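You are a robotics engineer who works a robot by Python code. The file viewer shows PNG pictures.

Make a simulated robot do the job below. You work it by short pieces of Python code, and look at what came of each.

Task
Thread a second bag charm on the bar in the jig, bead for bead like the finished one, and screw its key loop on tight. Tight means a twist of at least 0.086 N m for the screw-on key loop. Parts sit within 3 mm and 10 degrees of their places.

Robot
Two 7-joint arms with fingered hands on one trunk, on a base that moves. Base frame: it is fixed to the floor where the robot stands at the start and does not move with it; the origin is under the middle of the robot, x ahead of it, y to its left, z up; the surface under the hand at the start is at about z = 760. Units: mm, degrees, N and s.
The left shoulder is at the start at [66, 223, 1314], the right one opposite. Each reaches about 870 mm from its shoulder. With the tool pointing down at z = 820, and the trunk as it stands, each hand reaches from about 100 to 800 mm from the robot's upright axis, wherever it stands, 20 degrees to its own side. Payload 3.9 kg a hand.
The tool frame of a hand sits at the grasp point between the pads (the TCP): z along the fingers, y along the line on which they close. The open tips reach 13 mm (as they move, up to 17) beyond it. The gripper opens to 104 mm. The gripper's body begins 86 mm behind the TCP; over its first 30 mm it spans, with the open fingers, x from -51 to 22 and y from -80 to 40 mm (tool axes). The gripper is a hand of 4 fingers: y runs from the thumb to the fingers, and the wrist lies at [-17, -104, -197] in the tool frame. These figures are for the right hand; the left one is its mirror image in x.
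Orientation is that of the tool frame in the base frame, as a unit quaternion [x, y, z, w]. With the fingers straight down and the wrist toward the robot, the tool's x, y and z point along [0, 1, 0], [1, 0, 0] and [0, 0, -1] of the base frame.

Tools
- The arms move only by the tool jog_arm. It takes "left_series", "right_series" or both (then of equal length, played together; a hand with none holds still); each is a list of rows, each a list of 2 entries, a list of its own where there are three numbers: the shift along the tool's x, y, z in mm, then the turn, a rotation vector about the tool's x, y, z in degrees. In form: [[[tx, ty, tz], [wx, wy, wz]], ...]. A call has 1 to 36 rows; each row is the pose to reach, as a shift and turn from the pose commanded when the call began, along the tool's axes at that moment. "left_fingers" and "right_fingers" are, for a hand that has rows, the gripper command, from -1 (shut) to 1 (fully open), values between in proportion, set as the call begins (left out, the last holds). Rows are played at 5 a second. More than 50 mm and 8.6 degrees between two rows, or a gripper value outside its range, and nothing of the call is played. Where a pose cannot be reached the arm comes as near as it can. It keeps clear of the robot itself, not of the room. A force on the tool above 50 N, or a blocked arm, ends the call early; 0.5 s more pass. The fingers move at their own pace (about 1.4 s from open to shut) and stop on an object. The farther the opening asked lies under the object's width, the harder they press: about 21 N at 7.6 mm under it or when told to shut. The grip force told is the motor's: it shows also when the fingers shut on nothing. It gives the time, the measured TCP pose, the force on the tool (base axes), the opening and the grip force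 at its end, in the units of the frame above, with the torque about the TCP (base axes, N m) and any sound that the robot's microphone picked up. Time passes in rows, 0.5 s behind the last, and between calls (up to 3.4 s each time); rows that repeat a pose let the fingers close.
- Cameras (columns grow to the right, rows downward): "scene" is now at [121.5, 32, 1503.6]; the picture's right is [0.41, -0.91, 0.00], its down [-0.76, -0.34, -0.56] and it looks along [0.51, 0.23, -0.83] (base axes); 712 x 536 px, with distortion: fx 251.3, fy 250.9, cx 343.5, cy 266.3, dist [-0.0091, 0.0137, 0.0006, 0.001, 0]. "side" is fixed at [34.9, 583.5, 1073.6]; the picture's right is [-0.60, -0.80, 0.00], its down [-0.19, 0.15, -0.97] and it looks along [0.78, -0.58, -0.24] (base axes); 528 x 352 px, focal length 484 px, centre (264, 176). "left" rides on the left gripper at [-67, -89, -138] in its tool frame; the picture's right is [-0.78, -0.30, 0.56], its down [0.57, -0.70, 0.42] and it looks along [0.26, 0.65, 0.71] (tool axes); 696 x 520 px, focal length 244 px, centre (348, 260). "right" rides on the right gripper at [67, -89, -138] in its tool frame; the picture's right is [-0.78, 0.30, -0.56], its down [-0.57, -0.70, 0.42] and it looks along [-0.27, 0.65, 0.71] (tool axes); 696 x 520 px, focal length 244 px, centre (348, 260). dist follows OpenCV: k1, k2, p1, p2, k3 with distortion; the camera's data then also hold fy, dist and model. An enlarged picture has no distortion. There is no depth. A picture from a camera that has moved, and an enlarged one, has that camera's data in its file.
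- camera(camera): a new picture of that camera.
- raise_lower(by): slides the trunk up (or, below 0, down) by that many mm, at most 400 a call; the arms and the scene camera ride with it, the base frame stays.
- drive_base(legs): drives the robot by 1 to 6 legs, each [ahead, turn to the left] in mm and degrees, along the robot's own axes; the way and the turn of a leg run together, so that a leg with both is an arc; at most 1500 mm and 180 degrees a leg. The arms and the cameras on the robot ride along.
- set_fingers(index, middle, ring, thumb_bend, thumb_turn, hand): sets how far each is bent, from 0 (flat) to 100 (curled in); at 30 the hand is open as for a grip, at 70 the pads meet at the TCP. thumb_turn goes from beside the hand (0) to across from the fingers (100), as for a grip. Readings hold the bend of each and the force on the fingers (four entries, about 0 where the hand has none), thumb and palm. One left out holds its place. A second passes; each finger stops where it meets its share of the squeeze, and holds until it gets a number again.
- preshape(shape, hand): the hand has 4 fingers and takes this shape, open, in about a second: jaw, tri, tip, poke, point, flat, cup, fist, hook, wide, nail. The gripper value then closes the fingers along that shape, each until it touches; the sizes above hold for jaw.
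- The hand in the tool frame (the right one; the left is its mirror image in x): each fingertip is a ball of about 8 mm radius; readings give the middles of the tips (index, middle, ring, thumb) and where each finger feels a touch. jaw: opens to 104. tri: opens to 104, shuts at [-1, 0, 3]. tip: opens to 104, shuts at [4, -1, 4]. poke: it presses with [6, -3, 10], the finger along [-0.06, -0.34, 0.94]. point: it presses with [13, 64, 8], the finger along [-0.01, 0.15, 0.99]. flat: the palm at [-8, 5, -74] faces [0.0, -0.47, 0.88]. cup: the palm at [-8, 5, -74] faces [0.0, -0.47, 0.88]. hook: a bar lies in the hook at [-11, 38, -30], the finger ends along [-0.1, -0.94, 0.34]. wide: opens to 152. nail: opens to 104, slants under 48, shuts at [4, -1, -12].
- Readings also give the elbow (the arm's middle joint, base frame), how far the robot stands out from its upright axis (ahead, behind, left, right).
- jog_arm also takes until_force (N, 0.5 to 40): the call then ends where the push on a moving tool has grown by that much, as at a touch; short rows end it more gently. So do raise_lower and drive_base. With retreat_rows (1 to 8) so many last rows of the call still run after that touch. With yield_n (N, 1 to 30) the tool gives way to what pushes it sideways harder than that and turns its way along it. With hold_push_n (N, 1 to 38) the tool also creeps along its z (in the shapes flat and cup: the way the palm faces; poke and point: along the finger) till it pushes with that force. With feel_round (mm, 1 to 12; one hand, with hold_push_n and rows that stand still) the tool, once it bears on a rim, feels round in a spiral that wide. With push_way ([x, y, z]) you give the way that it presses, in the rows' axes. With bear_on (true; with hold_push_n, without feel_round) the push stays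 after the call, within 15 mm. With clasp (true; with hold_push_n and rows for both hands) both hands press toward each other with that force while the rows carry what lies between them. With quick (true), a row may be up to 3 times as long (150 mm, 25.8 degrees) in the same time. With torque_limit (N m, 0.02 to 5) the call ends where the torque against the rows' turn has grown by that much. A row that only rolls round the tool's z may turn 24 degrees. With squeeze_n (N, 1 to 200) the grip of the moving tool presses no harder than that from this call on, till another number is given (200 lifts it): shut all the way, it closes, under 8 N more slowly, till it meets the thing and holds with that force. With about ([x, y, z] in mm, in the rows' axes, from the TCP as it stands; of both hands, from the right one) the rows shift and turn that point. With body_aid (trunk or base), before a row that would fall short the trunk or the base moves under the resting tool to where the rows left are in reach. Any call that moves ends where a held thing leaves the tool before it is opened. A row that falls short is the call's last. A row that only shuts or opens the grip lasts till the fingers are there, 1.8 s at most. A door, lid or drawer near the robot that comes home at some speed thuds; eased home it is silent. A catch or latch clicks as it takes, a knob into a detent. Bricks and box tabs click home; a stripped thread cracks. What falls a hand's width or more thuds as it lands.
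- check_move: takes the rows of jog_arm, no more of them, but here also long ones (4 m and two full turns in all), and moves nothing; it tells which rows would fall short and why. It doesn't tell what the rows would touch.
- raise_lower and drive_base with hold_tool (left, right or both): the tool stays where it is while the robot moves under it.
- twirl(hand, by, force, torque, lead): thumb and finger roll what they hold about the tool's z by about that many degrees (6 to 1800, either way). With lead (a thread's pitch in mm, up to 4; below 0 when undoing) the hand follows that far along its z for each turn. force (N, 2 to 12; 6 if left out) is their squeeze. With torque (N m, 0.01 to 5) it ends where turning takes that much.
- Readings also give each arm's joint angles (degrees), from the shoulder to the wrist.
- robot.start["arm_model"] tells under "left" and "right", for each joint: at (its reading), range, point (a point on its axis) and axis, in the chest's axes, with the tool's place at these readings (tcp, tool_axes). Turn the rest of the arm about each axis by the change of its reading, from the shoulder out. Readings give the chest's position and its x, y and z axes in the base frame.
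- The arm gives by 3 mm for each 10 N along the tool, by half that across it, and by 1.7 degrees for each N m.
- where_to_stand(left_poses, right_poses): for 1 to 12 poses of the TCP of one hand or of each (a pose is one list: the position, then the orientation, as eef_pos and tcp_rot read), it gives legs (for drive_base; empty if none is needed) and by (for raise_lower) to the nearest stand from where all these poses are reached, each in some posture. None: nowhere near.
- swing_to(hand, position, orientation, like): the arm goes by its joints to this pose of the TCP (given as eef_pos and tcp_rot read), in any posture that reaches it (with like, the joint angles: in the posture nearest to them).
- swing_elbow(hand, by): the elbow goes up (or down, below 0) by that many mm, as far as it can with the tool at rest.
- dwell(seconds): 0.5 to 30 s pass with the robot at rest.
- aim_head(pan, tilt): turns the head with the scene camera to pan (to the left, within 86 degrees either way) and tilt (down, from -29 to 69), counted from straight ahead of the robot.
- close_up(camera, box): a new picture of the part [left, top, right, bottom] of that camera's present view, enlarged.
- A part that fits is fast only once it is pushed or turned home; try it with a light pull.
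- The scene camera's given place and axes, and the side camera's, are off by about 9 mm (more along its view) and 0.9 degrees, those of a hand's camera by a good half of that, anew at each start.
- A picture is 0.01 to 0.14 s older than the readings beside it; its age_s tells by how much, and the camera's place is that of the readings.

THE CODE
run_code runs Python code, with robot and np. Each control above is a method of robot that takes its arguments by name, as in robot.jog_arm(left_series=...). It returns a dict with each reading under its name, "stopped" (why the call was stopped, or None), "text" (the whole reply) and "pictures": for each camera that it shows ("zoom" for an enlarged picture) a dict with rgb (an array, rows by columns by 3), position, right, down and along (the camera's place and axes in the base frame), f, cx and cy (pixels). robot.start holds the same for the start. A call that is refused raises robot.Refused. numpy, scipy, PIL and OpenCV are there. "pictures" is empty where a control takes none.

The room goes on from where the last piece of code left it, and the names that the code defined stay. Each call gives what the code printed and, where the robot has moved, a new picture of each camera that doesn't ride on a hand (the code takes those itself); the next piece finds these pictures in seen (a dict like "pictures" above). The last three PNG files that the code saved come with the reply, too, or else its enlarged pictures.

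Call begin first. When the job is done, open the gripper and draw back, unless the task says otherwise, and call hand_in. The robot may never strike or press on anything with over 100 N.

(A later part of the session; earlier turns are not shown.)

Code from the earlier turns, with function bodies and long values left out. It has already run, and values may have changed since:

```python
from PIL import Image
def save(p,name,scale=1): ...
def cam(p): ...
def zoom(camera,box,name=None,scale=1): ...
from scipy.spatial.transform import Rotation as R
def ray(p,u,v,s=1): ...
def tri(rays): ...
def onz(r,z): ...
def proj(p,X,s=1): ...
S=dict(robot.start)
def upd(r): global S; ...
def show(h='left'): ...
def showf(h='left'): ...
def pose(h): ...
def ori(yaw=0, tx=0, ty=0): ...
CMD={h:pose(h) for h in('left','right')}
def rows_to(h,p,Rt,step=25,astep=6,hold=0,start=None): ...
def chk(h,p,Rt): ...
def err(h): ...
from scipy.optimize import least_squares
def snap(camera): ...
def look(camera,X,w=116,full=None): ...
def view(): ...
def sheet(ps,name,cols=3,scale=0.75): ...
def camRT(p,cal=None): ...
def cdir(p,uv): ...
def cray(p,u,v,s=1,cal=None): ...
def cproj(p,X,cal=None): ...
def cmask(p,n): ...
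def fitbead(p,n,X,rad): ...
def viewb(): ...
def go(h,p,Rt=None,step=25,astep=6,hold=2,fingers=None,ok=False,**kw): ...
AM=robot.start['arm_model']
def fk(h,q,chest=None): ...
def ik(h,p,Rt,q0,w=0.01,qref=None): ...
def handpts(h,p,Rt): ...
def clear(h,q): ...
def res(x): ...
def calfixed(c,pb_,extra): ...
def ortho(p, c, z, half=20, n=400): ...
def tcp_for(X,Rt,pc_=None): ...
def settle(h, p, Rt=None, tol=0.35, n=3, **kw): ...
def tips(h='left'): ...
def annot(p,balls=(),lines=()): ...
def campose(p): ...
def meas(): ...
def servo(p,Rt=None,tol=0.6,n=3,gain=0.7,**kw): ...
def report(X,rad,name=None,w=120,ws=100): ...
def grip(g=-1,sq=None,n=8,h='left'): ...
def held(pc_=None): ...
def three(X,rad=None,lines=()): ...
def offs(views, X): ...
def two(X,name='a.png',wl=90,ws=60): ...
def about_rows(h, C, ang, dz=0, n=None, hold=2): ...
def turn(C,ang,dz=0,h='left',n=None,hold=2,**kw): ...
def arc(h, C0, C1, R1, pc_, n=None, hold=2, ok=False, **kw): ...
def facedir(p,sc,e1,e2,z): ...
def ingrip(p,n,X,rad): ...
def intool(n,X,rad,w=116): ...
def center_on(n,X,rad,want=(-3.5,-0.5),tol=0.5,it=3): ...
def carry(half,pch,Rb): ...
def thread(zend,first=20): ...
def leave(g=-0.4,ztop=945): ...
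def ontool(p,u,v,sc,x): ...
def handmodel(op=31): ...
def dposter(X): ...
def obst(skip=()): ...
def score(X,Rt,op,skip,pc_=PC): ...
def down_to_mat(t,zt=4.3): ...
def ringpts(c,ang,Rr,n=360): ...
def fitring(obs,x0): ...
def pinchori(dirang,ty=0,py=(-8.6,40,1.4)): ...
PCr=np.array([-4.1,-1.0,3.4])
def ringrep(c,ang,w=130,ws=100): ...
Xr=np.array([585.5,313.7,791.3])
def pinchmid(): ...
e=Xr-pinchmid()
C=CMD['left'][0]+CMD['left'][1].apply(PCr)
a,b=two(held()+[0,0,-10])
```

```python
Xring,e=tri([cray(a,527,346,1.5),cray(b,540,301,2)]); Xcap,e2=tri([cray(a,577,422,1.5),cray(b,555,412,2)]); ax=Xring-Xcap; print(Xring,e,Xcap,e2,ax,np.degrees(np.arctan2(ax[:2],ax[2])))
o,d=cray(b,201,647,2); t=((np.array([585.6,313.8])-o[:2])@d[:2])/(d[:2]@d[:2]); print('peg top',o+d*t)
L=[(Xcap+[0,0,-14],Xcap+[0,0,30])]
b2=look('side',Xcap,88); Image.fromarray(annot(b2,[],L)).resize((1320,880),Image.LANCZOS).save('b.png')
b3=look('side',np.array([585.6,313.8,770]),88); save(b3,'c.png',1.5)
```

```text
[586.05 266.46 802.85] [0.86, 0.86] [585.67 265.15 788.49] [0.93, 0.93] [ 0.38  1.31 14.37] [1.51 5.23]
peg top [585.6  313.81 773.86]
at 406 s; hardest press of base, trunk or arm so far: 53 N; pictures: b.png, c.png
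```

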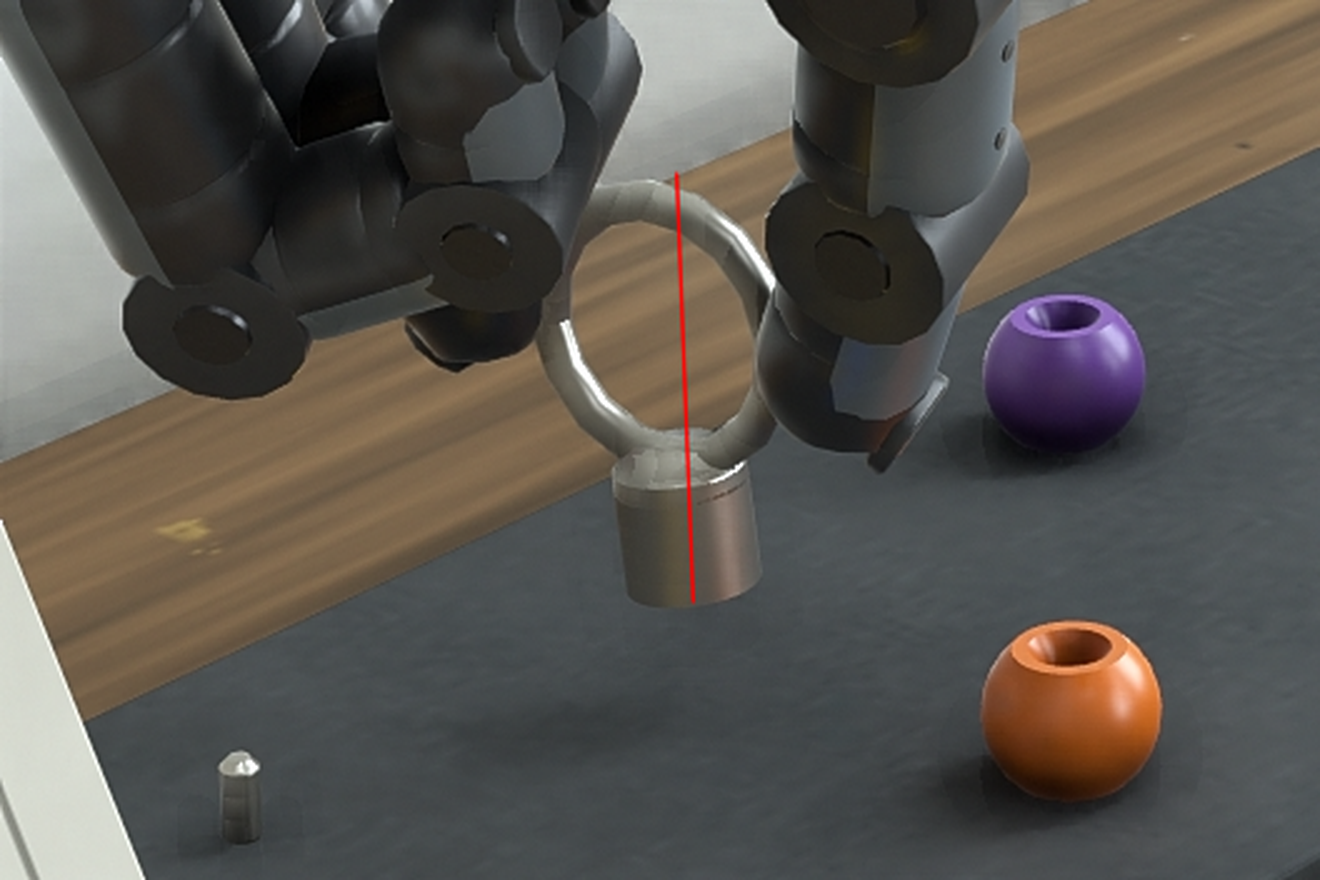

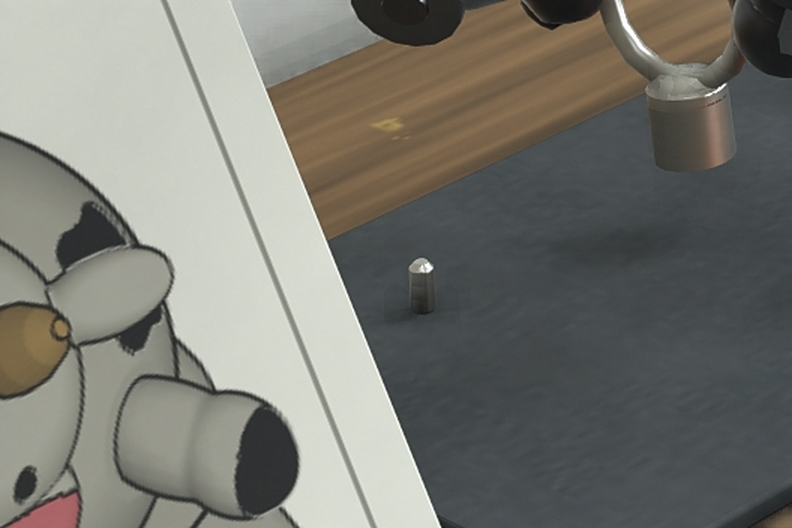

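```python
def level(ax):
    ax=ax/np.linalg.norm(ax); v=np.cross(ax,[0,0,1]); return R.from_rotvec(v/np.linalg.norm(v)*np.arcsin(np.linalg.norm(v)))
R1=level(ax)*CMD['left'][1]
arc('left',None,CMD['left'][0]+CMD['left'][1].apply(PCr)+[0,0,-5],R1,PCr,n=4)
c0=CMD['left']
r=go('left',CMD['left'][0]+[0,0,-7.5],step=0.6,until_force=1.8,ok=True,hold=3)
if r['stopped']: CMD['left']=(np.r_[c0[0][:2],CMD['left'][0][2]],c0[1])
upd(robot.dwell(seconds=1)); show(); showf(); print(S['left_mean force'])
Xl=np.array([586,266.5,778.]); a=look('left',Xl+[0,0,8],116); save(a,'a.png',1.5)
b2=look('side',Xl,88); Image.fromarray(annot(b2,[],[(Xl+[0,0,-14],Xl+[0,0,30])])).resize((1320,880),Image.LANCZOS).save('b.png')
```

```text
!! stopped/short: stopped in row 15 (left hand): the force on the tool changed by as much as was asked; the commanded pose now lies on the row's line, as far along as the tool got [582.9 271.6 793.6] [583.18 271.   793.61]
left pos [583.0, 271.6, 793.6] q [0.433, 0.889, -0.047, 0.139] F [0.4, 1.3, 1.2] T [-0.03, -0.03, 0.03] open 22.6 gf 2.9 stopped None
left tip open 22.6 bend [60.0, 97.0, 99.0, 61.0, 100.0] tips [[-9.2, 20.4, 5.1], [10.9, -4.1, -52.5], [31.0, -6.0, -60.0], [0.3, -21.6, 3.2]] ff [4.1, 0.1, 0.0, 0.1, 3.9, 0.0]
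[0.05, 0.03, 0.88]
at 412 s; hardest press of base, trunk or arm so far: 53 N; pictures: scene, side, a.png, b.png
```

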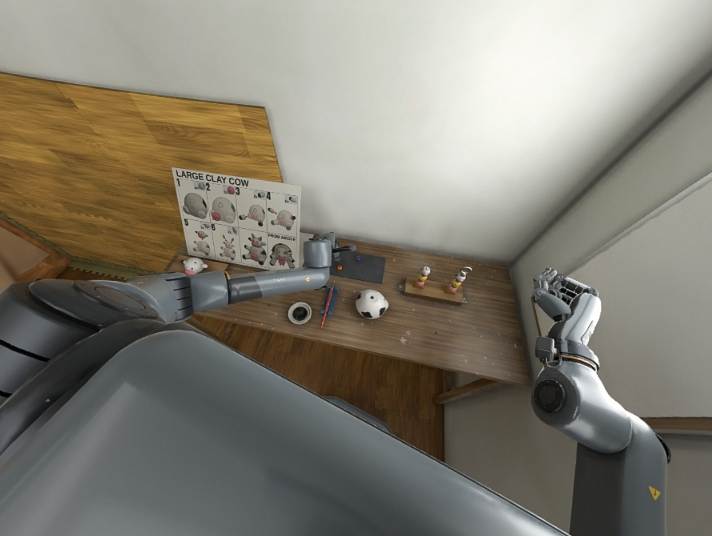

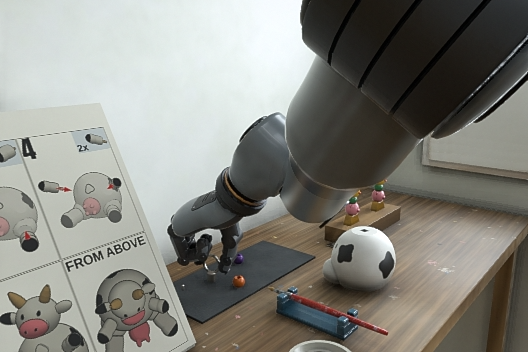

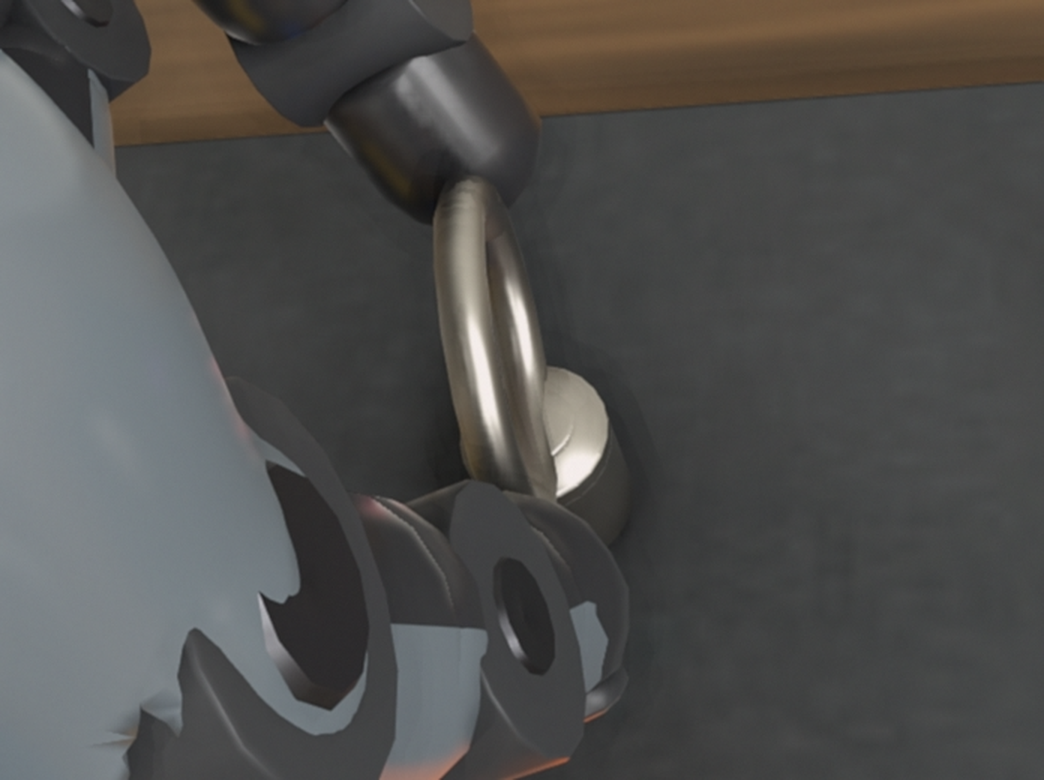

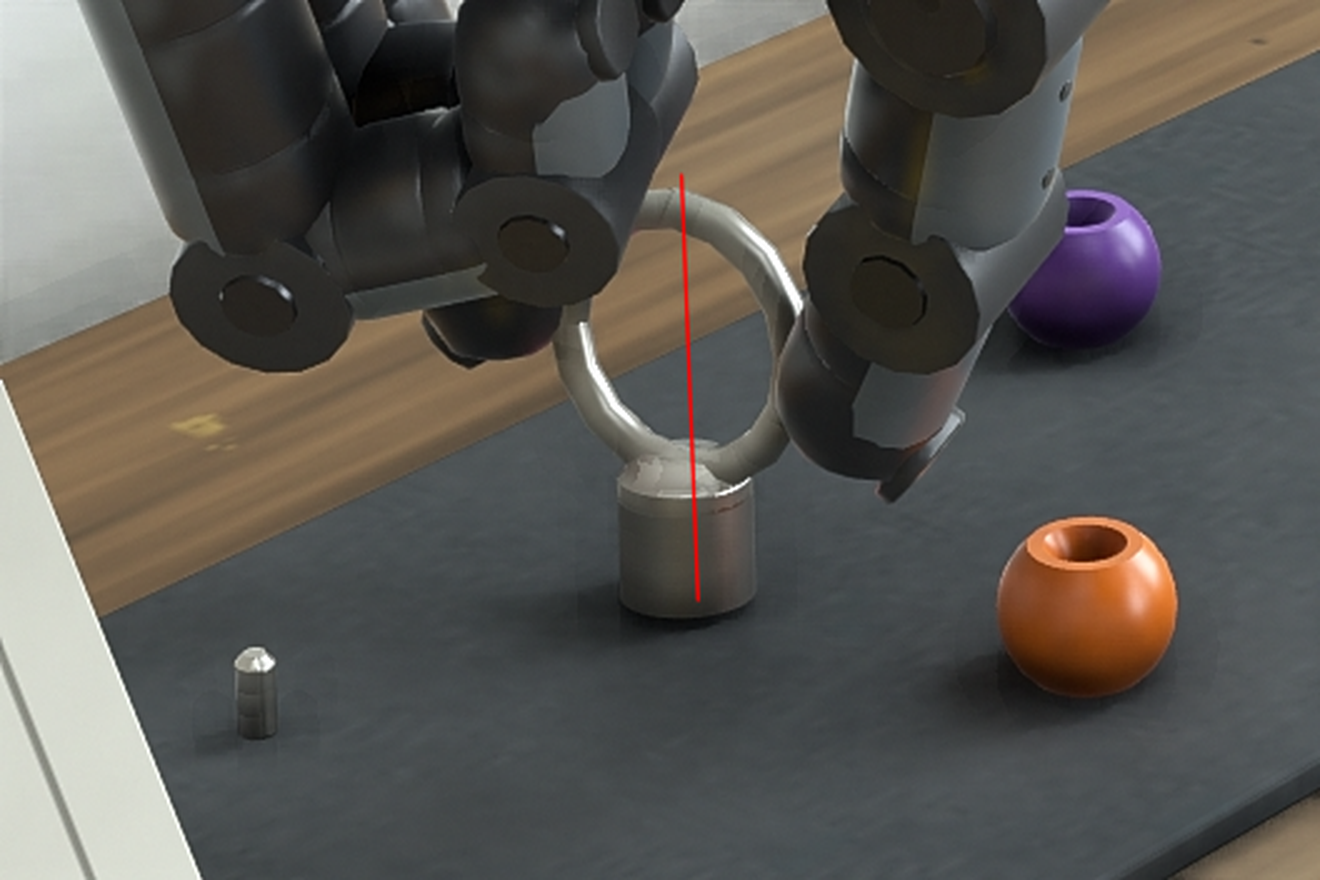

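```python
r=grip(-0.19,None,6); showf()
a1=look('left',Xl+[0,0,8],116)
R1=pinchori(26.5,0)
arc('left',None,CMD['left'][0]+CMD['left'][1].apply(PCr)+[0,0,10],R1,PCr,n=10,until_force=2.5)
Xr=np.array([586,267,791.3]); a,b=ringrep(Xr,26.5,120,88)
```

```text
left tip open 40.0 bend [54.0, 93.0, 95.0, 54.0, 100.0] tips [[-9.0, 28.1, 5.0], [11.5, -3.3, -45.9], [30.0, -6.8, -53.2], [-0.2, -29.9, 2.6]] ff [0.0, 0.0, 0.0, 0.0, 0.0, 0.0]
ring in tool [-3.77  0.11 12.77] pinch mid - ring [-0.56 -1.35  8.94] dir 29.792566720725745
at 417 s; hardest press of base, trunk or arm so far: 53 N; pictures: scene, side, a.png, b.png
```

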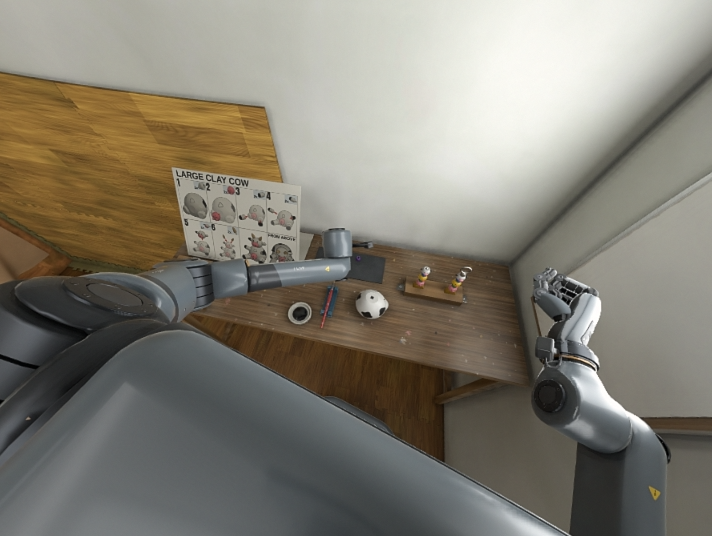

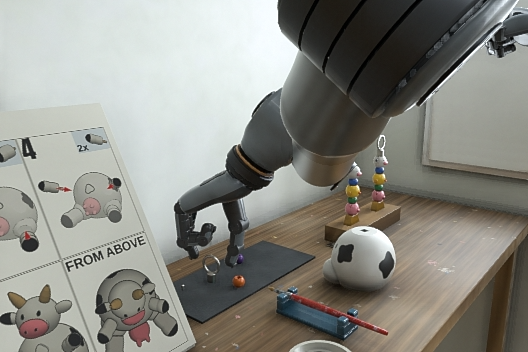

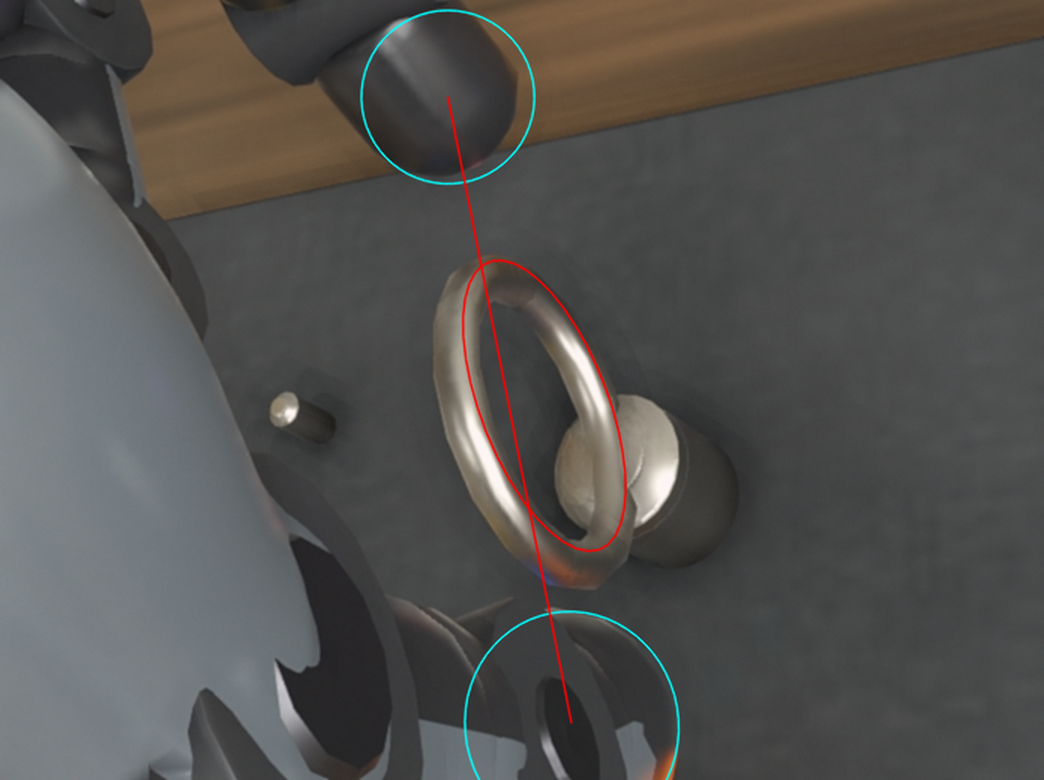

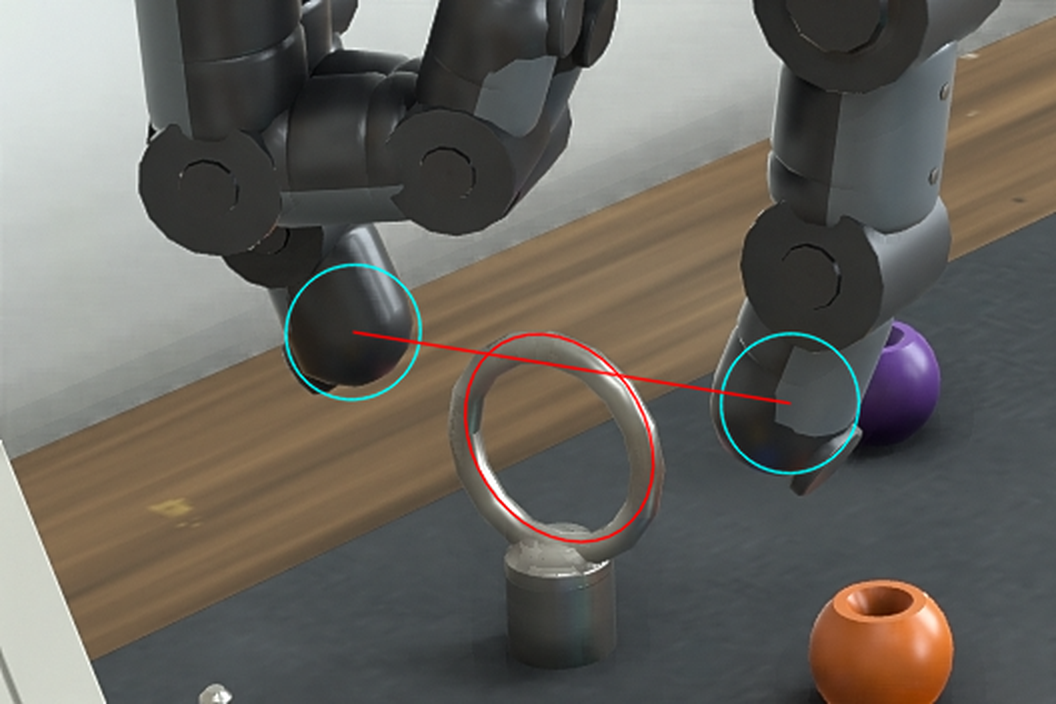

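```python
Xr,e=tri([cray(a,533,421,1.5),cray(b,556,447,2)]); hp,hr=campose(a); t=hr.inv().apply(Xr-hp); print(Xr,e,t)
want=np.array([-4.0,-0.7,2.6]); go('left',CMD['left'][0]+hr.apply(t-want),step=1.5,until_force=2,hold=4)
a,b=ringrep(Xr,26.5,120,88)
```

```text
[584.31 268.22 791.02] [0.12, 0.12] [-1.76 -0.47 13.  ]
ring in tool [-4.72 -1.98  3.31] pinch mid - ring [ 0.79  0.77 -0.46] dir 29.753617307026936
at 420 s; hardest press of base, trunk or arm so far: 53 N; pictures: scene, side, a.png, b.png
```

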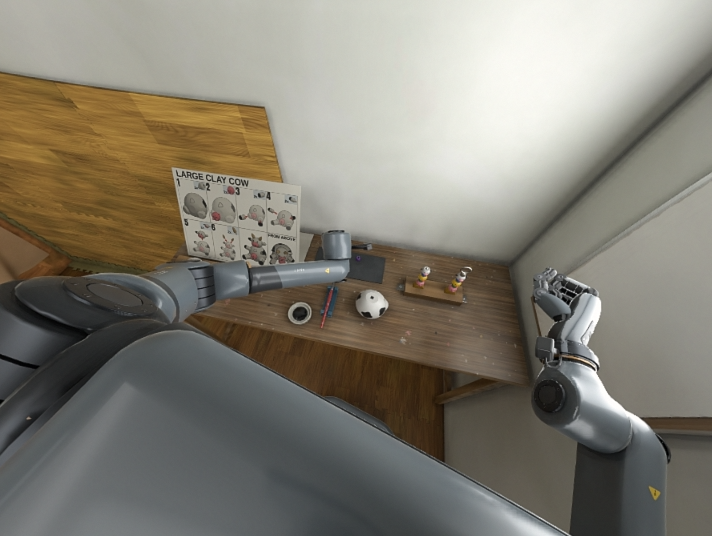

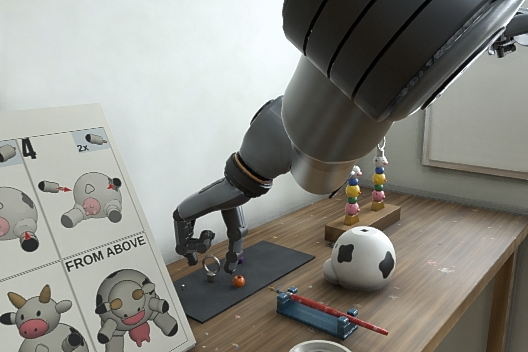

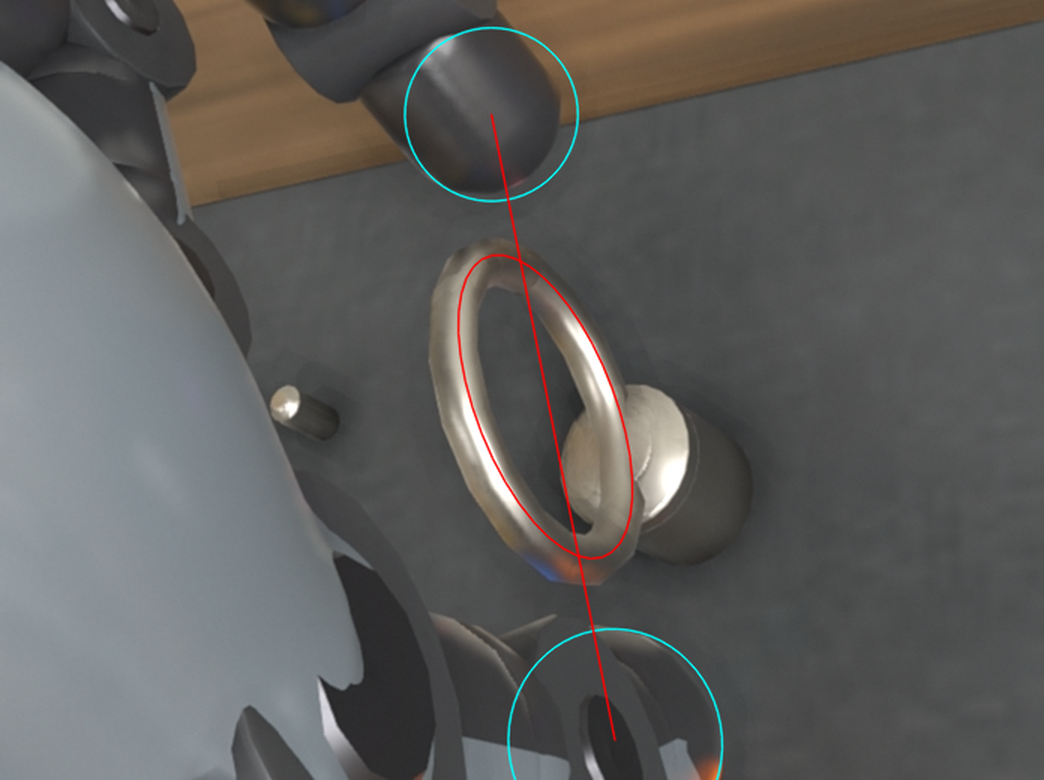

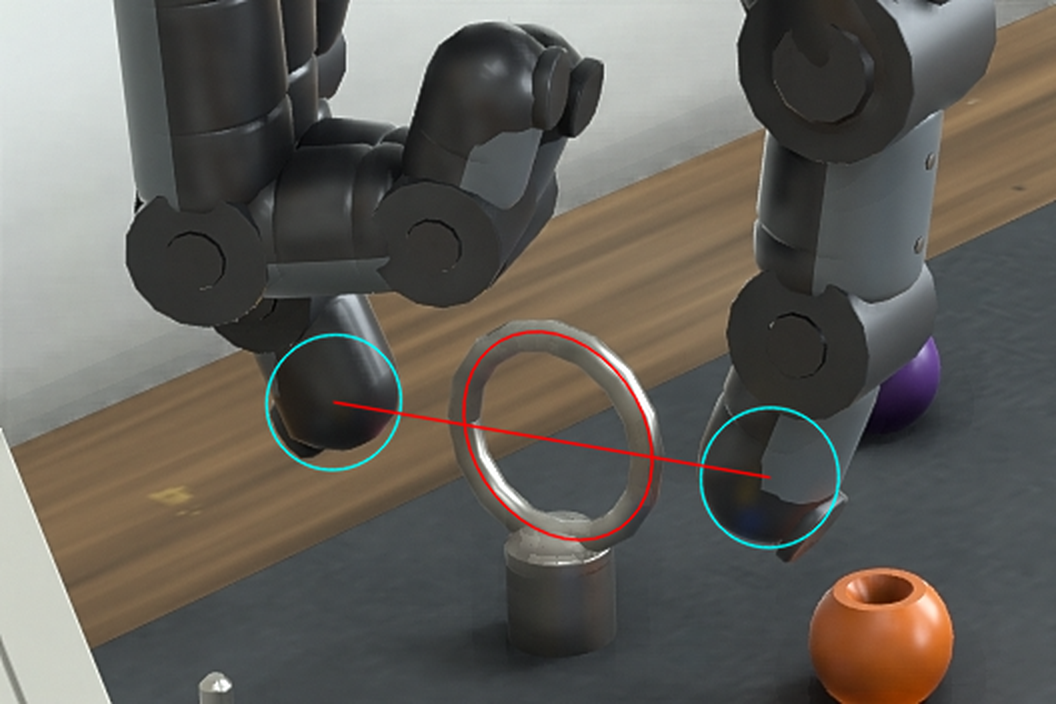

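```python
go('left',CMD['left'][0]+[0,0,-1.3],hold=3)
r=grip(-1,6,10); show(); showf(); print(S.get('left_mean force'),S.get('left_touch'))
go('left',CMD['left'][0]+[0,0,10],step=2,hold=8); showf(); print(S.get('left_touch'))
a,b=two(held()+[0,0,-10])
```

```text
left pos [583.0, 271.3, 792.0] q [0.434, 0.901, 0.012, 0.014] F [0.8, -0.6, -0.1] T [-0.03, 0.01, -0.01] open 9.2 gf 0.1 stopped stopped in row 6 (left hand): the held thing left the tool; the commanded pose is now the measured one
left tip open 9.2 bend [67.0, 93.0, 95.0, 66.0, 100.0] tips [[-8.0, 11.0, 5.0], [11.5, -3.3, -45.9], [30.0, -6.8, -53.2], [0.0, -15.7, 2.8]] ff [0.0, 0.0, 0.0, 0.0, 0.0, 0.1]
[-0.01, 0.2, 0.22] [[-7.9, 14.7, 6.0], None, None, [-1.5, -14.0, 4.0]]
left tip open 0.0 bend [70.0, 100.0, 100.0, 70.0, 100.0] tips [[-6.5, 3.3, 4.6], [11.6, -1.9, -57.6], [29.9, -4.1, -64.8], [0.9, -5.6, 3.5]] ff [0.0, 0.0, 0.1, 0.0, 0.0, 0.0]
[[-7.9, 14.7, 6.0], None, None, [-1.5, -14.0, 4.0]]
at 426 s; hardest press of base, trunk or arm so far: 53 N; pictures: scene, side, a.png, b.png
```

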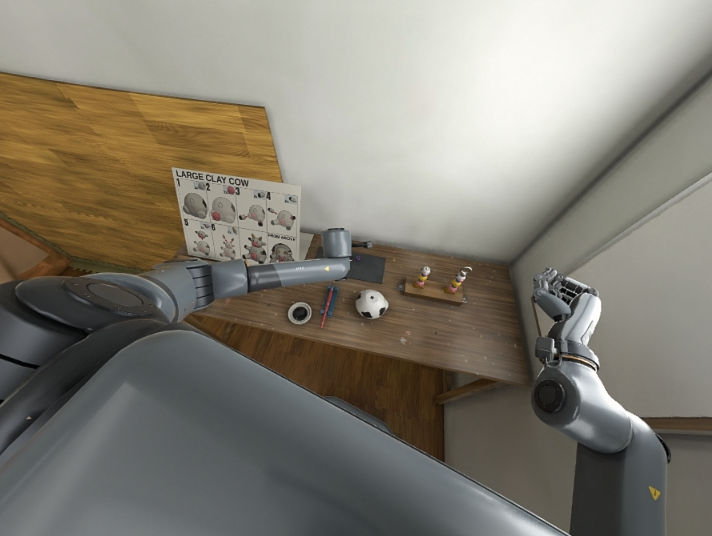

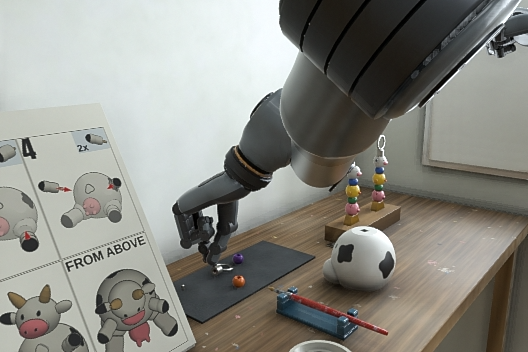

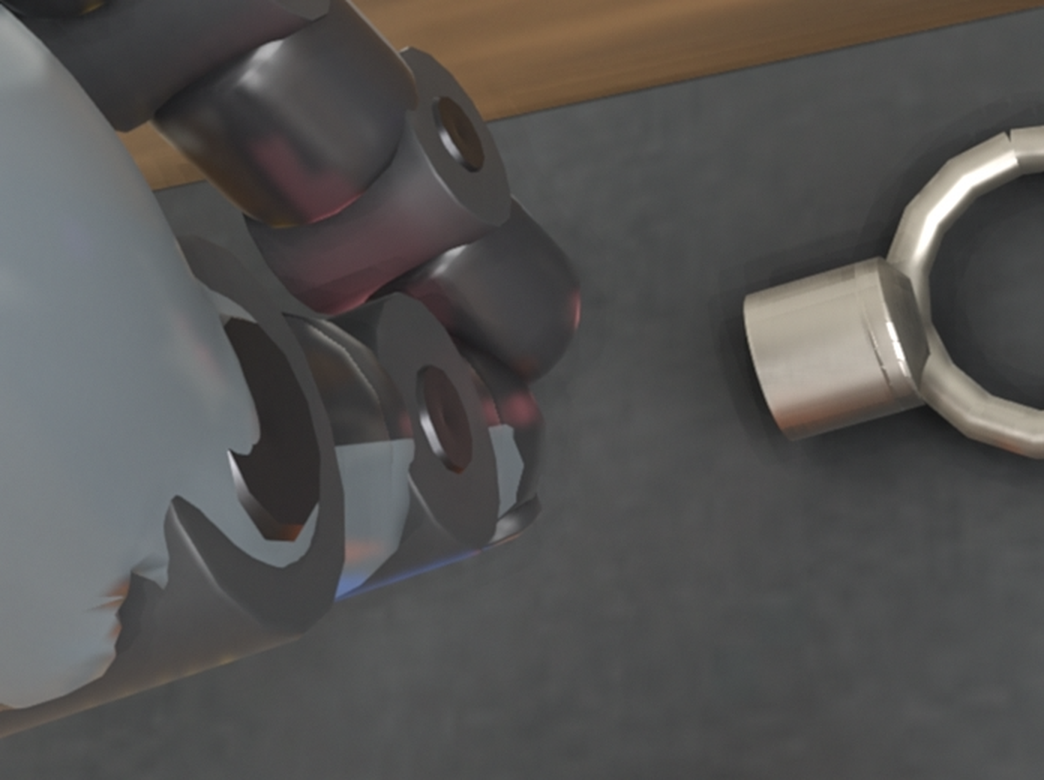

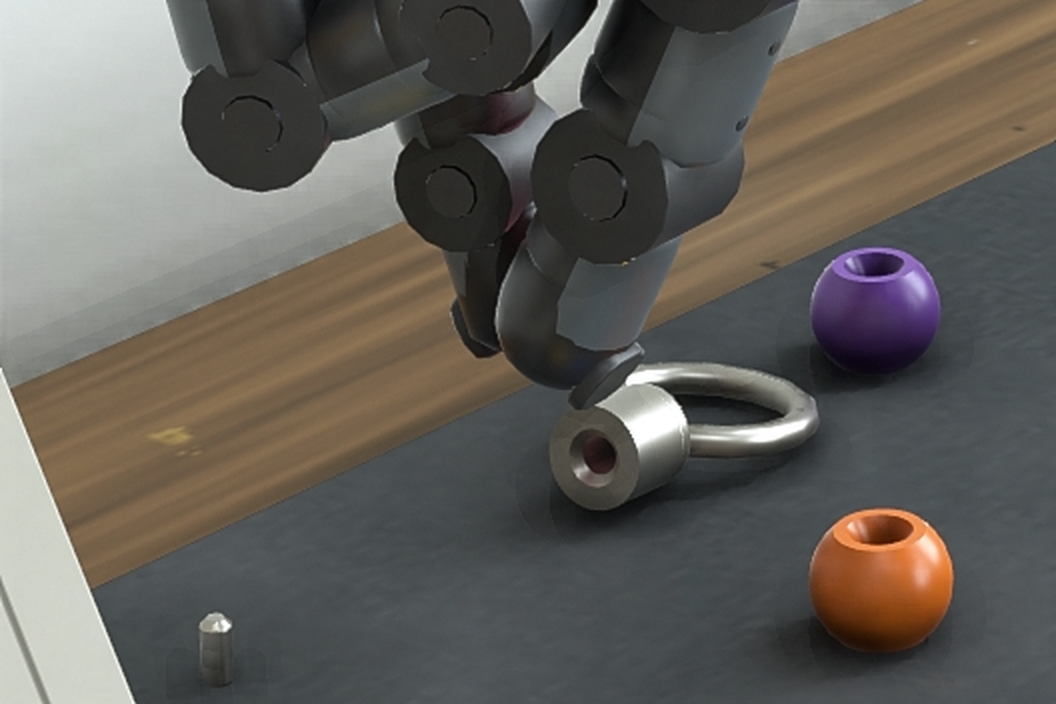

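```python
CMD['left']=(CMD['left'][0],R1) if np.linalg.norm((CMD['left'][1]*R1.inv()).as_rotvec(degrees=True))<1 else CMD['left']
go('left',CMD['left'][0]+[0,0,25],step=5)
go('left',CMD['left'][0]+[-8,0,10],ori(38),fingers=-0.3)
Xl=np.array([596,250,770.])
a=look('left',Xl,130); b=look('side',Xl,88); save(a,'a.png',1.5); save(b,'b.png',2); c=look('scene',Xl,60); save(c,'c.png')
```

```text
at 428 s; hardest press of base, trunk or arm so far: 53 N; pictures: scene, side, a.png, b.png, c.png
```

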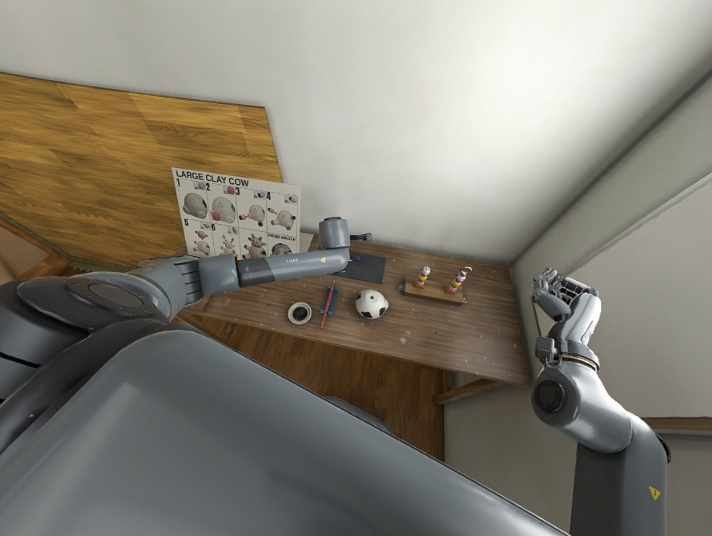

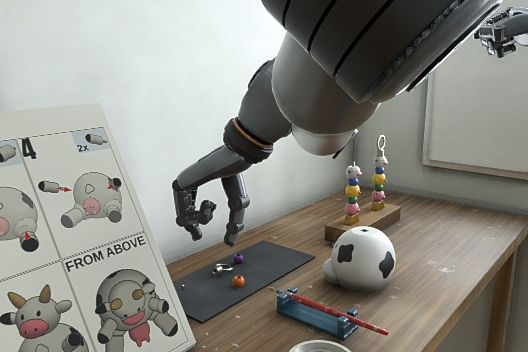

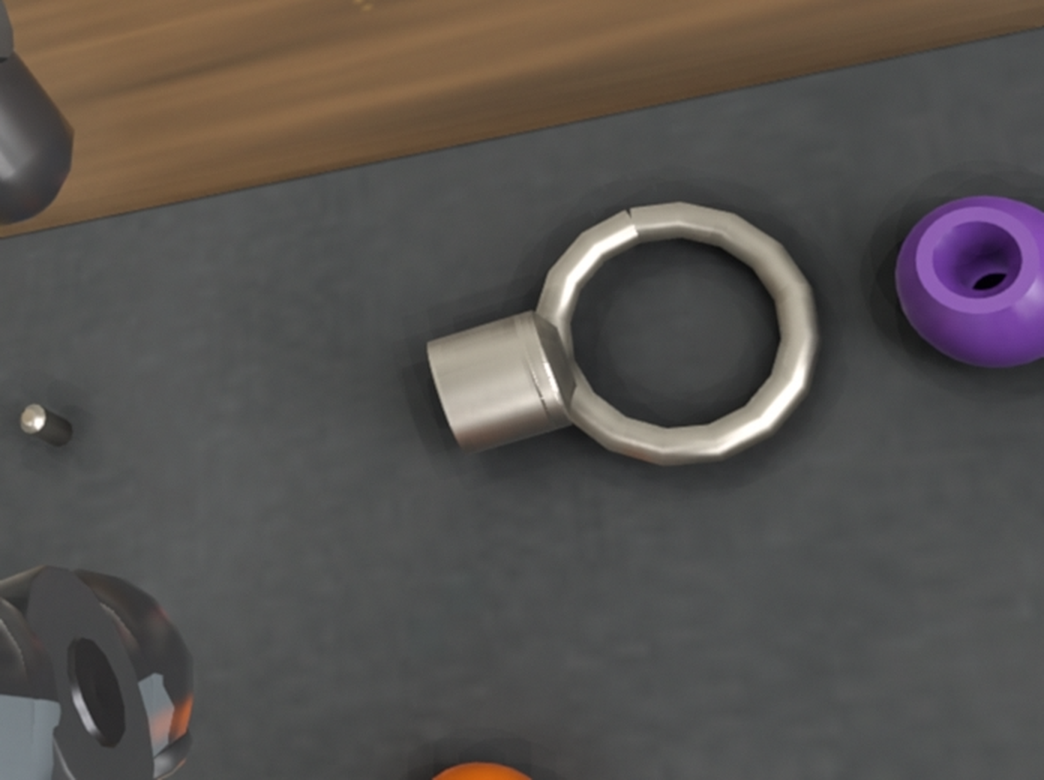

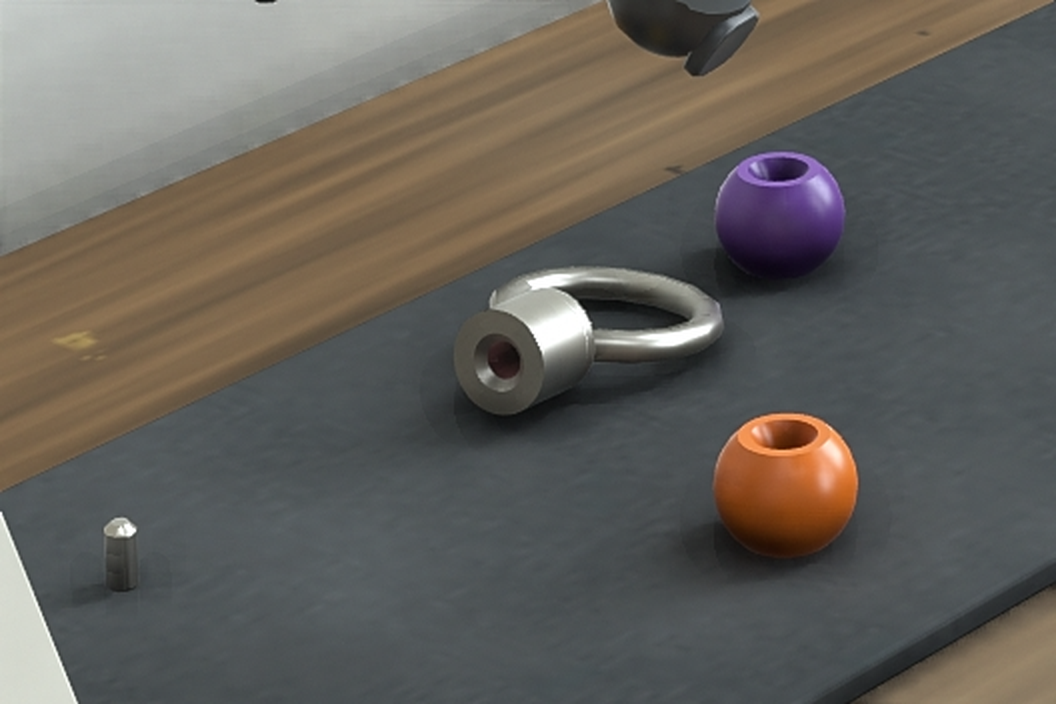

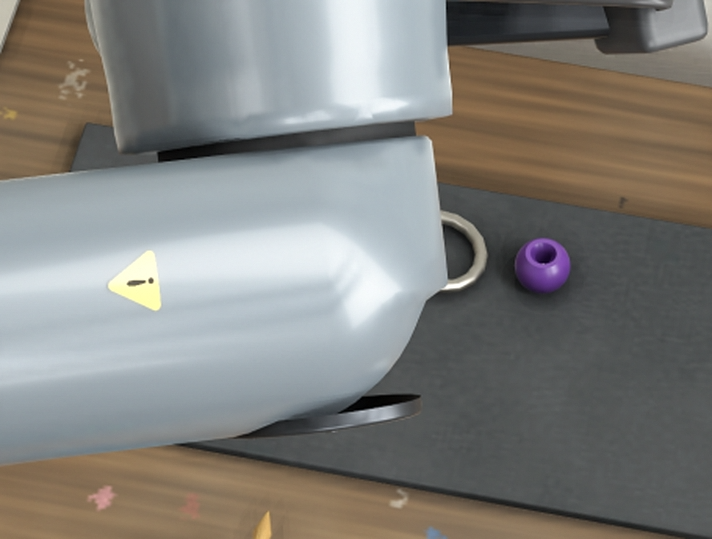

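```python
Xb,e=tri([cray(a,449,397,1.5),cray(b,498,361,2)]); Xr,e2=tri([cray(a,678,333,1.5),cray(b,606,314,2)]); u=(Xr-Xb); print(Xb,e,Xr,e2,u,np.linalg.norm(u),np.degrees(np.arctan2(u[1],u[0])),np.degrees(np.arcsin(u[2]/np.linalg.norm(u))))
print('cap dia',np.linalg.norm(onz(cray(a,428,345,1.5),Xb[2])-onz(cray(a,470,450,1.5),Xb[2])),'len',np.linalg.norm(onz(cray(a,428,345,1.5),Xb[2])-onz(cray(a,530,312,1.5),Xb[2])))
u/=np.linalg.norm(u); LX=Xb.copy(); LU=u.copy()
pyc=(-8.2,22,1.3); PCc=np.array([-3.8,-1.2,3.5]); dirp=np.degrees(np.arctan2(u[1],u[0]))+90
for al in(30,40,45,50,55):
    Rt=pinchori(dirp,al,pyc); H=handmodel(20); Xp=Xb+u*7+[0,0,2]; W=tcp_for(Xp,Rt,PCc)+Rt.apply(H[:,:3]); low=W[:,2]-H[:,3]; k=np.argsort(low)[:3]
    ax=Rt.inv().apply(u); H2=handmodel(7); rp=PCc+Rt.inv().apply((np.array([Xr+13.1*(np.cos(t)*u+np.sin(t)*np.cross([0,0,1],u)) for t in np.linspace(0,6.28,40)]))-Xp)
    dr=(np.linalg.norm(rp[:,None]-H2[None,:,:3],axis=2)-H2[None,:,3]-1.75); 
    print(al,'low',low[k],H[k,:3].round(0).tolist(),'cam',low[-10:].min().round(0),'ring-hand',dr.min().round(1),H2[dr.min(0).argmin(),:3].round(0),{k:round(float(v)) for k,v in score(Xp,Rt,20,('loop','chick','blue','cow'),PCc).items()})
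```

```text
[594.18 257.28 773.54] [0.48, 0.48] [605.11 234.59 769.09] [0.73, 0.73] [ 10.92 -22.69  -4.46] 25.570107249302875 -64.28626250878769 -10.03631587057359
cap dia 13.317197241611142 len 12.345181981407094
30 low [761.96 764.3  767.62] [[0.0, -24.0, 10.0], [0.0, -19.0, 2.0], [-9.0, 17.0, 4.0]] cam 827.0 ring-hand -1.3 [  0. -12.   2.] {'poster': 107, 'wall': 40, 'orange': 17, 'purple': 20}
40 low [762.07 763.92 767.59] [[0.0, -24.0, 10.0], [0.0, -19.0, 2.0], [0.0, -21.0, -3.0]] cam 800.0 ring-hand -1.3 [  0. -12.   2.] {'poster': 118, 'wall': 37, 'orange': 16, 'purple': 17}
45 low [762.23 763.75 767.05] [[0.0, -24.0, 10.0], [0.0, -19.0, 2.0], [0.0, -21.0, -3.0]] cam 786.0 ring-hand -1.3 [  0. -12.   2.] {'poster': 123, 'wall': 36, 'orange': 16, 'purple': 15}
50 low [762.44 763.59 766.51] [[0.0, -24.0, 10.0], [0.0, -19.0, 2.0], [0.0, -21.0, -3.0]] cam 772.0 ring-hand -1.3 [  0. -12.   2.] {'poster': 127, 'wall': 34, 'orange': 16, 'purple': 14}
55 low [757.82 759.06 760.31] [[-67.0, -89.0, -138.0], [-67.0, -90.0, -141.0], [-67.0, -92.0, -144.0]] cam 758.0 ring-hand -1.5 [  0. -15.  -3.] {'poster': 127, 'wall': 33, 'orange': 15, 'purple': 13}
at 428 s; hardest press of base, trunk or arm so far: 53 N; pictures: none, as the robot has not moved
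```

```python
def ikc(p,Rt,q0,dz,w=0.02,qref=None):
    ch=np.array([0,0,1313.+dz]); rg=np.array(AM['left']['range']); qref=np.array(q0 if qref is None else qref,float)
    def f(q):
        a,b,_=fk('left',q,ch); return np.r_[a-p,(b*Rt.inv()).as_rotvec(degrees=True)*3,w*(q-qref)]
    s=least_squares(f,np.clip(q0,rg[:,0]+7.1,rg[:,1]-7.1),bounds=(rg[:,0]+7,rg[:,1]-7)); return s.x,np.linalg.norm(s.fun[:6]),fk('left',s.x,ch)[2]
def barclear(Xp,Rt,pc_,op=7):
    H=handmodel(op); W=tcp_for(Xp,Rt,pc_)+Rt.apply(H[:,:3]); r=H[:,3]
    def col(c,ztop,rad):
        d=np.linalg.norm(W[:,:2]-c,axis=1)-rad; dz=np.maximum(0,W[:,2]-ztop); return (np.where(d>0,np.hypot(d,dz),dz)-r).min()
    return dict(wall=round(float(((W-[652,412,0])@np.array([-0.974,-0.226,0])-r).min())),charm=round(float(col([608,-117],934,16))),own=round(float(col([585,-19.4],890,12)),1))
Xp=np.array([585,-19.4,903.])
for beta,dz in((60,0),(60,-200),(70,-200)):
    print('beta',beta,'dz',dz)
    q=np.array([20,20,-40,90,0,-50,60.])
    for d in list(range(20,141,20))+list(range(0,-81,-20)):
        if d==0: q=q20
        Rt=pinchori(d,-beta,pyc); q,e,pts=ikc(tcp_for(Xp,Rt,PCc),Rt,q,dz)
        if d==20: q20=q
        print(d,q.round(0),round(e,1),'el',pts[3].round(0),'wr',pts[5].round(0),barclear(Xp,Rt,PCc))
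```

```text
beta 60 dz 0
20 [ -2.  -6. -25.  92.  -9. -37.  88.] 0.0 el [  88.  181. 1026.] wr [ 423.   91. 1015.] {'wall': 125, 'charm': 73, 'own': 4.8}
40 [ -7. -16. -26.  84. -49. -36. 124.] 0.0 el [  67.  131. 1037.] wr [ 394.   29. 1015.] {'wall': 139, 'charm': 68, 'own': 4.8}
60 [ -1. -16. -32.  74. -67. -55. 157.] 0.0 el [  91.  128. 1039.] wr [ 389.  -39. 1015.] {'wall': 146, 'charm': 64, 'own': 4.8}
80 [  9. -16. -37.  69. -58. -76. 165.] 26.9 el [ 133.  124. 1046.] wr [ 409.  -78. 1038.] {'wall': 150, 'charm': 63, 'own': 4.8}
100 [ 16. -16. -37.  68. -50. -89. 165.] 71.5 el [ 161.  121. 1055.] wr [ 433.  -89. 1064.] {'wall': 153, 'charm': 52, 'own': 4.8}
120 [ 21. -16. -36.  66. -44. -99. 165.] 118.7 el [ 182.  119. 1064.] wr [ 455.  -89. 1083.] {'wall': 148, 'charm': 34, 'own': 4.8}
140 [  25.  -16.  -33.   65.  -40. -107.  165.] 166.8 el [ 201.  117. 1073.] wr [ 478.  -86. 1099.] {'wall': 144, 'charm': 18, 'own': 4.8}
0 [  9.  12. -29.  92.  28. -40.  68.] 0.0 el [ 144.  265. 1035.] wr [ 470.  140. 1015.] {'wall': 104, 'charm': 74, 'own': 4.8}
-20 [ 20.  16. -26.  83.  60. -50.  37.] 0.0 el [ 200.  281. 1057.] wr [ 532.  170. 1015.] {'wall': 84, 'charm': 70, 'own': 4.8}
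-40 [ 34.  13. -22.  62.  77. -66.  12.] 0.0 el [ 266.  258. 1095.] wr [ 600.  177. 1015.] {'wall': 62, 'charm': 66, 'own': 4.8}
-60 [ 59.   7. -26.  21.  91. -77. -17.] 8.9 el [ 343.  193. 1187.] wr [ 653.  161. 1021.] {'wall': 1, 'charm': 59, 'own': 4.8}
-80 [ 63.   6. -33.  21.  91. -82. -25.] 42.3 el [ 348.  181. 1200.] wr [ 663.  134. 1048.] {'wall': -45, 'charm': 48, 'own': 4.8}
beta 60 dz -200
20 [ 10.  -3. -28. 116.  -6. -71.  93.] 0.0 el [144. 192. 833.] wr [ 423.   91. 1015.] {'wall': 125, 'charm': 73, 'own': 4.8}
40 [  8.  -9. -35. 111. -32. -73. 114.] 0.0 el [130. 159. 835.] wr [ 394.   29. 1015.] {'wall': 139, 'charm': 68, 'own': 4.8}
60 [ 11. -15. -39. 100. -51. -83. 135.] 0.0 el [140. 128. 847.] wr [ 389.  -39. 1015.] {'wall': 146, 'charm': 64, 'own': 4.8}
80 [  23.  -16.  -41.   86.  -53. -101.  156.] 0.0 el [189. 116. 868.] wr [ 408. -105. 1015.] {'wall': 150, 'charm': 63, 'own': 4.8}
100 [  28.  -16.  -41.   79.  -52. -108.  165.] 34.5 el [208. 113. 879.] wr [ 424. -122. 1008.] {'wall': 153, 'charm': 52, 'own': 4.8}
120 [  27.  -16.  -39.   79.  -56. -108.  165.] 89.7 el [206. 114. 877.] wr [ 431. -113. 1003.] {'wall': 148, 'charm': 34, 'own': 4.8}
140 [  27.  -16.  -37.   78.  -59. -108.  165.] 144.9 el [204. 115. 876.] wr [ 439. -104.  998.] {'wall': 144, 'charm': 18, 'own': 4.8}
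0 [ 16.   4. -19. 115.  23. -73.  73.] 0.0 el [179. 228. 842.] wr [ 470.  140. 1015.] {'wall': 104, 'charm': 74, 'own': 4.8}
-20 [ 25.   8. -12. 105.  47. -79.  54.] 0.0 el [223. 244. 864.] wr [ 532.  170. 1015.] {'wall': 84, 'charm': 70, 'own': 4.8}
-40 [ 36.   9.  -7.  89.  65. -88.  35.] 0.0 el [273. 244. 899.] wr [ 600.  177. 1015.] {'wall': 62, 'charm': 66, 'own': 4.8}
-60 [ 50.   9.  -7.  66.  75. -98.  17.] 0.0 el [325. 227. 955.] wr [ 666.  160. 1015.] {'wall': 1, 'charm': 59, 'own': 4.8}
-80 [  77.    8.  -20.   21.   89. -103.  -13.] 4.1 el [ 373.  175. 1078.] wr [ 717.  123. 1017.] {'wall': -45, 'charm': 48, 'own': 4.8}
beta 70 dz -200
20 [  4.  -4. -26. 117.  -2. -60.  93.] 0.0 el [118. 190. 828.] wr [417. 107. 985.] {'wall': 126, 'charm': 73, 'own': 4.8}
40 [ -1. -13. -34. 111. -35. -58. 115.] 0.0 el [ 90. 142. 835.] wr [384.  42. 985.] {'wall': 139, 'charm': 67, 'own': 4.8}
60 [  3. -16. -39. 101. -58. -69. 142.] 0.0 el [104. 125. 842.] wr [375. -30. 985.] {'wall': 146, 'charm': 64, 'own': 4.8}
80 [ 16. -16. -42.  86. -62. -92. 163.] 0.0 el [162. 119. 856.] wr [ 391. -102.  985.] {'wall': 150, 'charm': 63, 'own': 4.8}
100 [  27.  -16.  -42.   79.  -57. -108.  165.] 39.2 el [205. 113. 877.] wr [ 415. -128. 1003.] {'wall': 152, 'charm': 55, 'own': 4.8}
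120 [  27.  -16.  -40.   78.  -61. -108.  165.] 89.6 el [203. 114. 876.] wr [ 422. -122.  993.] {'wall': 147, 'charm': 35, 'own': 4.8}
140 [  26.  -16.  -38.   76.  -66. -108.  165.] 142.9 el [202. 115. 875.] wr [ 430. -116.  983.] {'wall': 144, 'charm': 16, 'own': 4.8}
0 [ 13.   5. -18. 115.  31. -64.  74.] 0.0 el [163. 238. 837.] wr [470. 157. 985.] {'wall': 103, 'charm': 74, 'own': 4.8}
-20 [ 23.   9. -10. 103.  57. -74.  54.] 0.0 el [215. 254. 861.] wr [538. 186. 985.] {'wall': 80, 'charm': 70, 'own': 4.8}
-40 [ 36.  11.  -6.  85.  74. -86.  36.] 0.0 el [274. 250. 900.] wr [611. 190. 985.] {'wall': 48, 'charm': 66, 'own': 4.8}
-60 [ 53.  10.  -6.  57.  82. -99.  17.] 0.0 el [333. 226. 967.] wr [681. 168. 985.] {'wall': -15, 'charm': 59, 'own': 4.8}
-80 [  75.    8.  -17.   21.   90. -105.   -7.] 18.2 el [ 372.  180. 1069.] wr [714. 134. 995.] {'wall': -62, 'charm': 50, 'own': 4.8}
at 428 s; hardest press of base, trunk or arm so far: 53 N; pictures: none, as the robot has not moved
```

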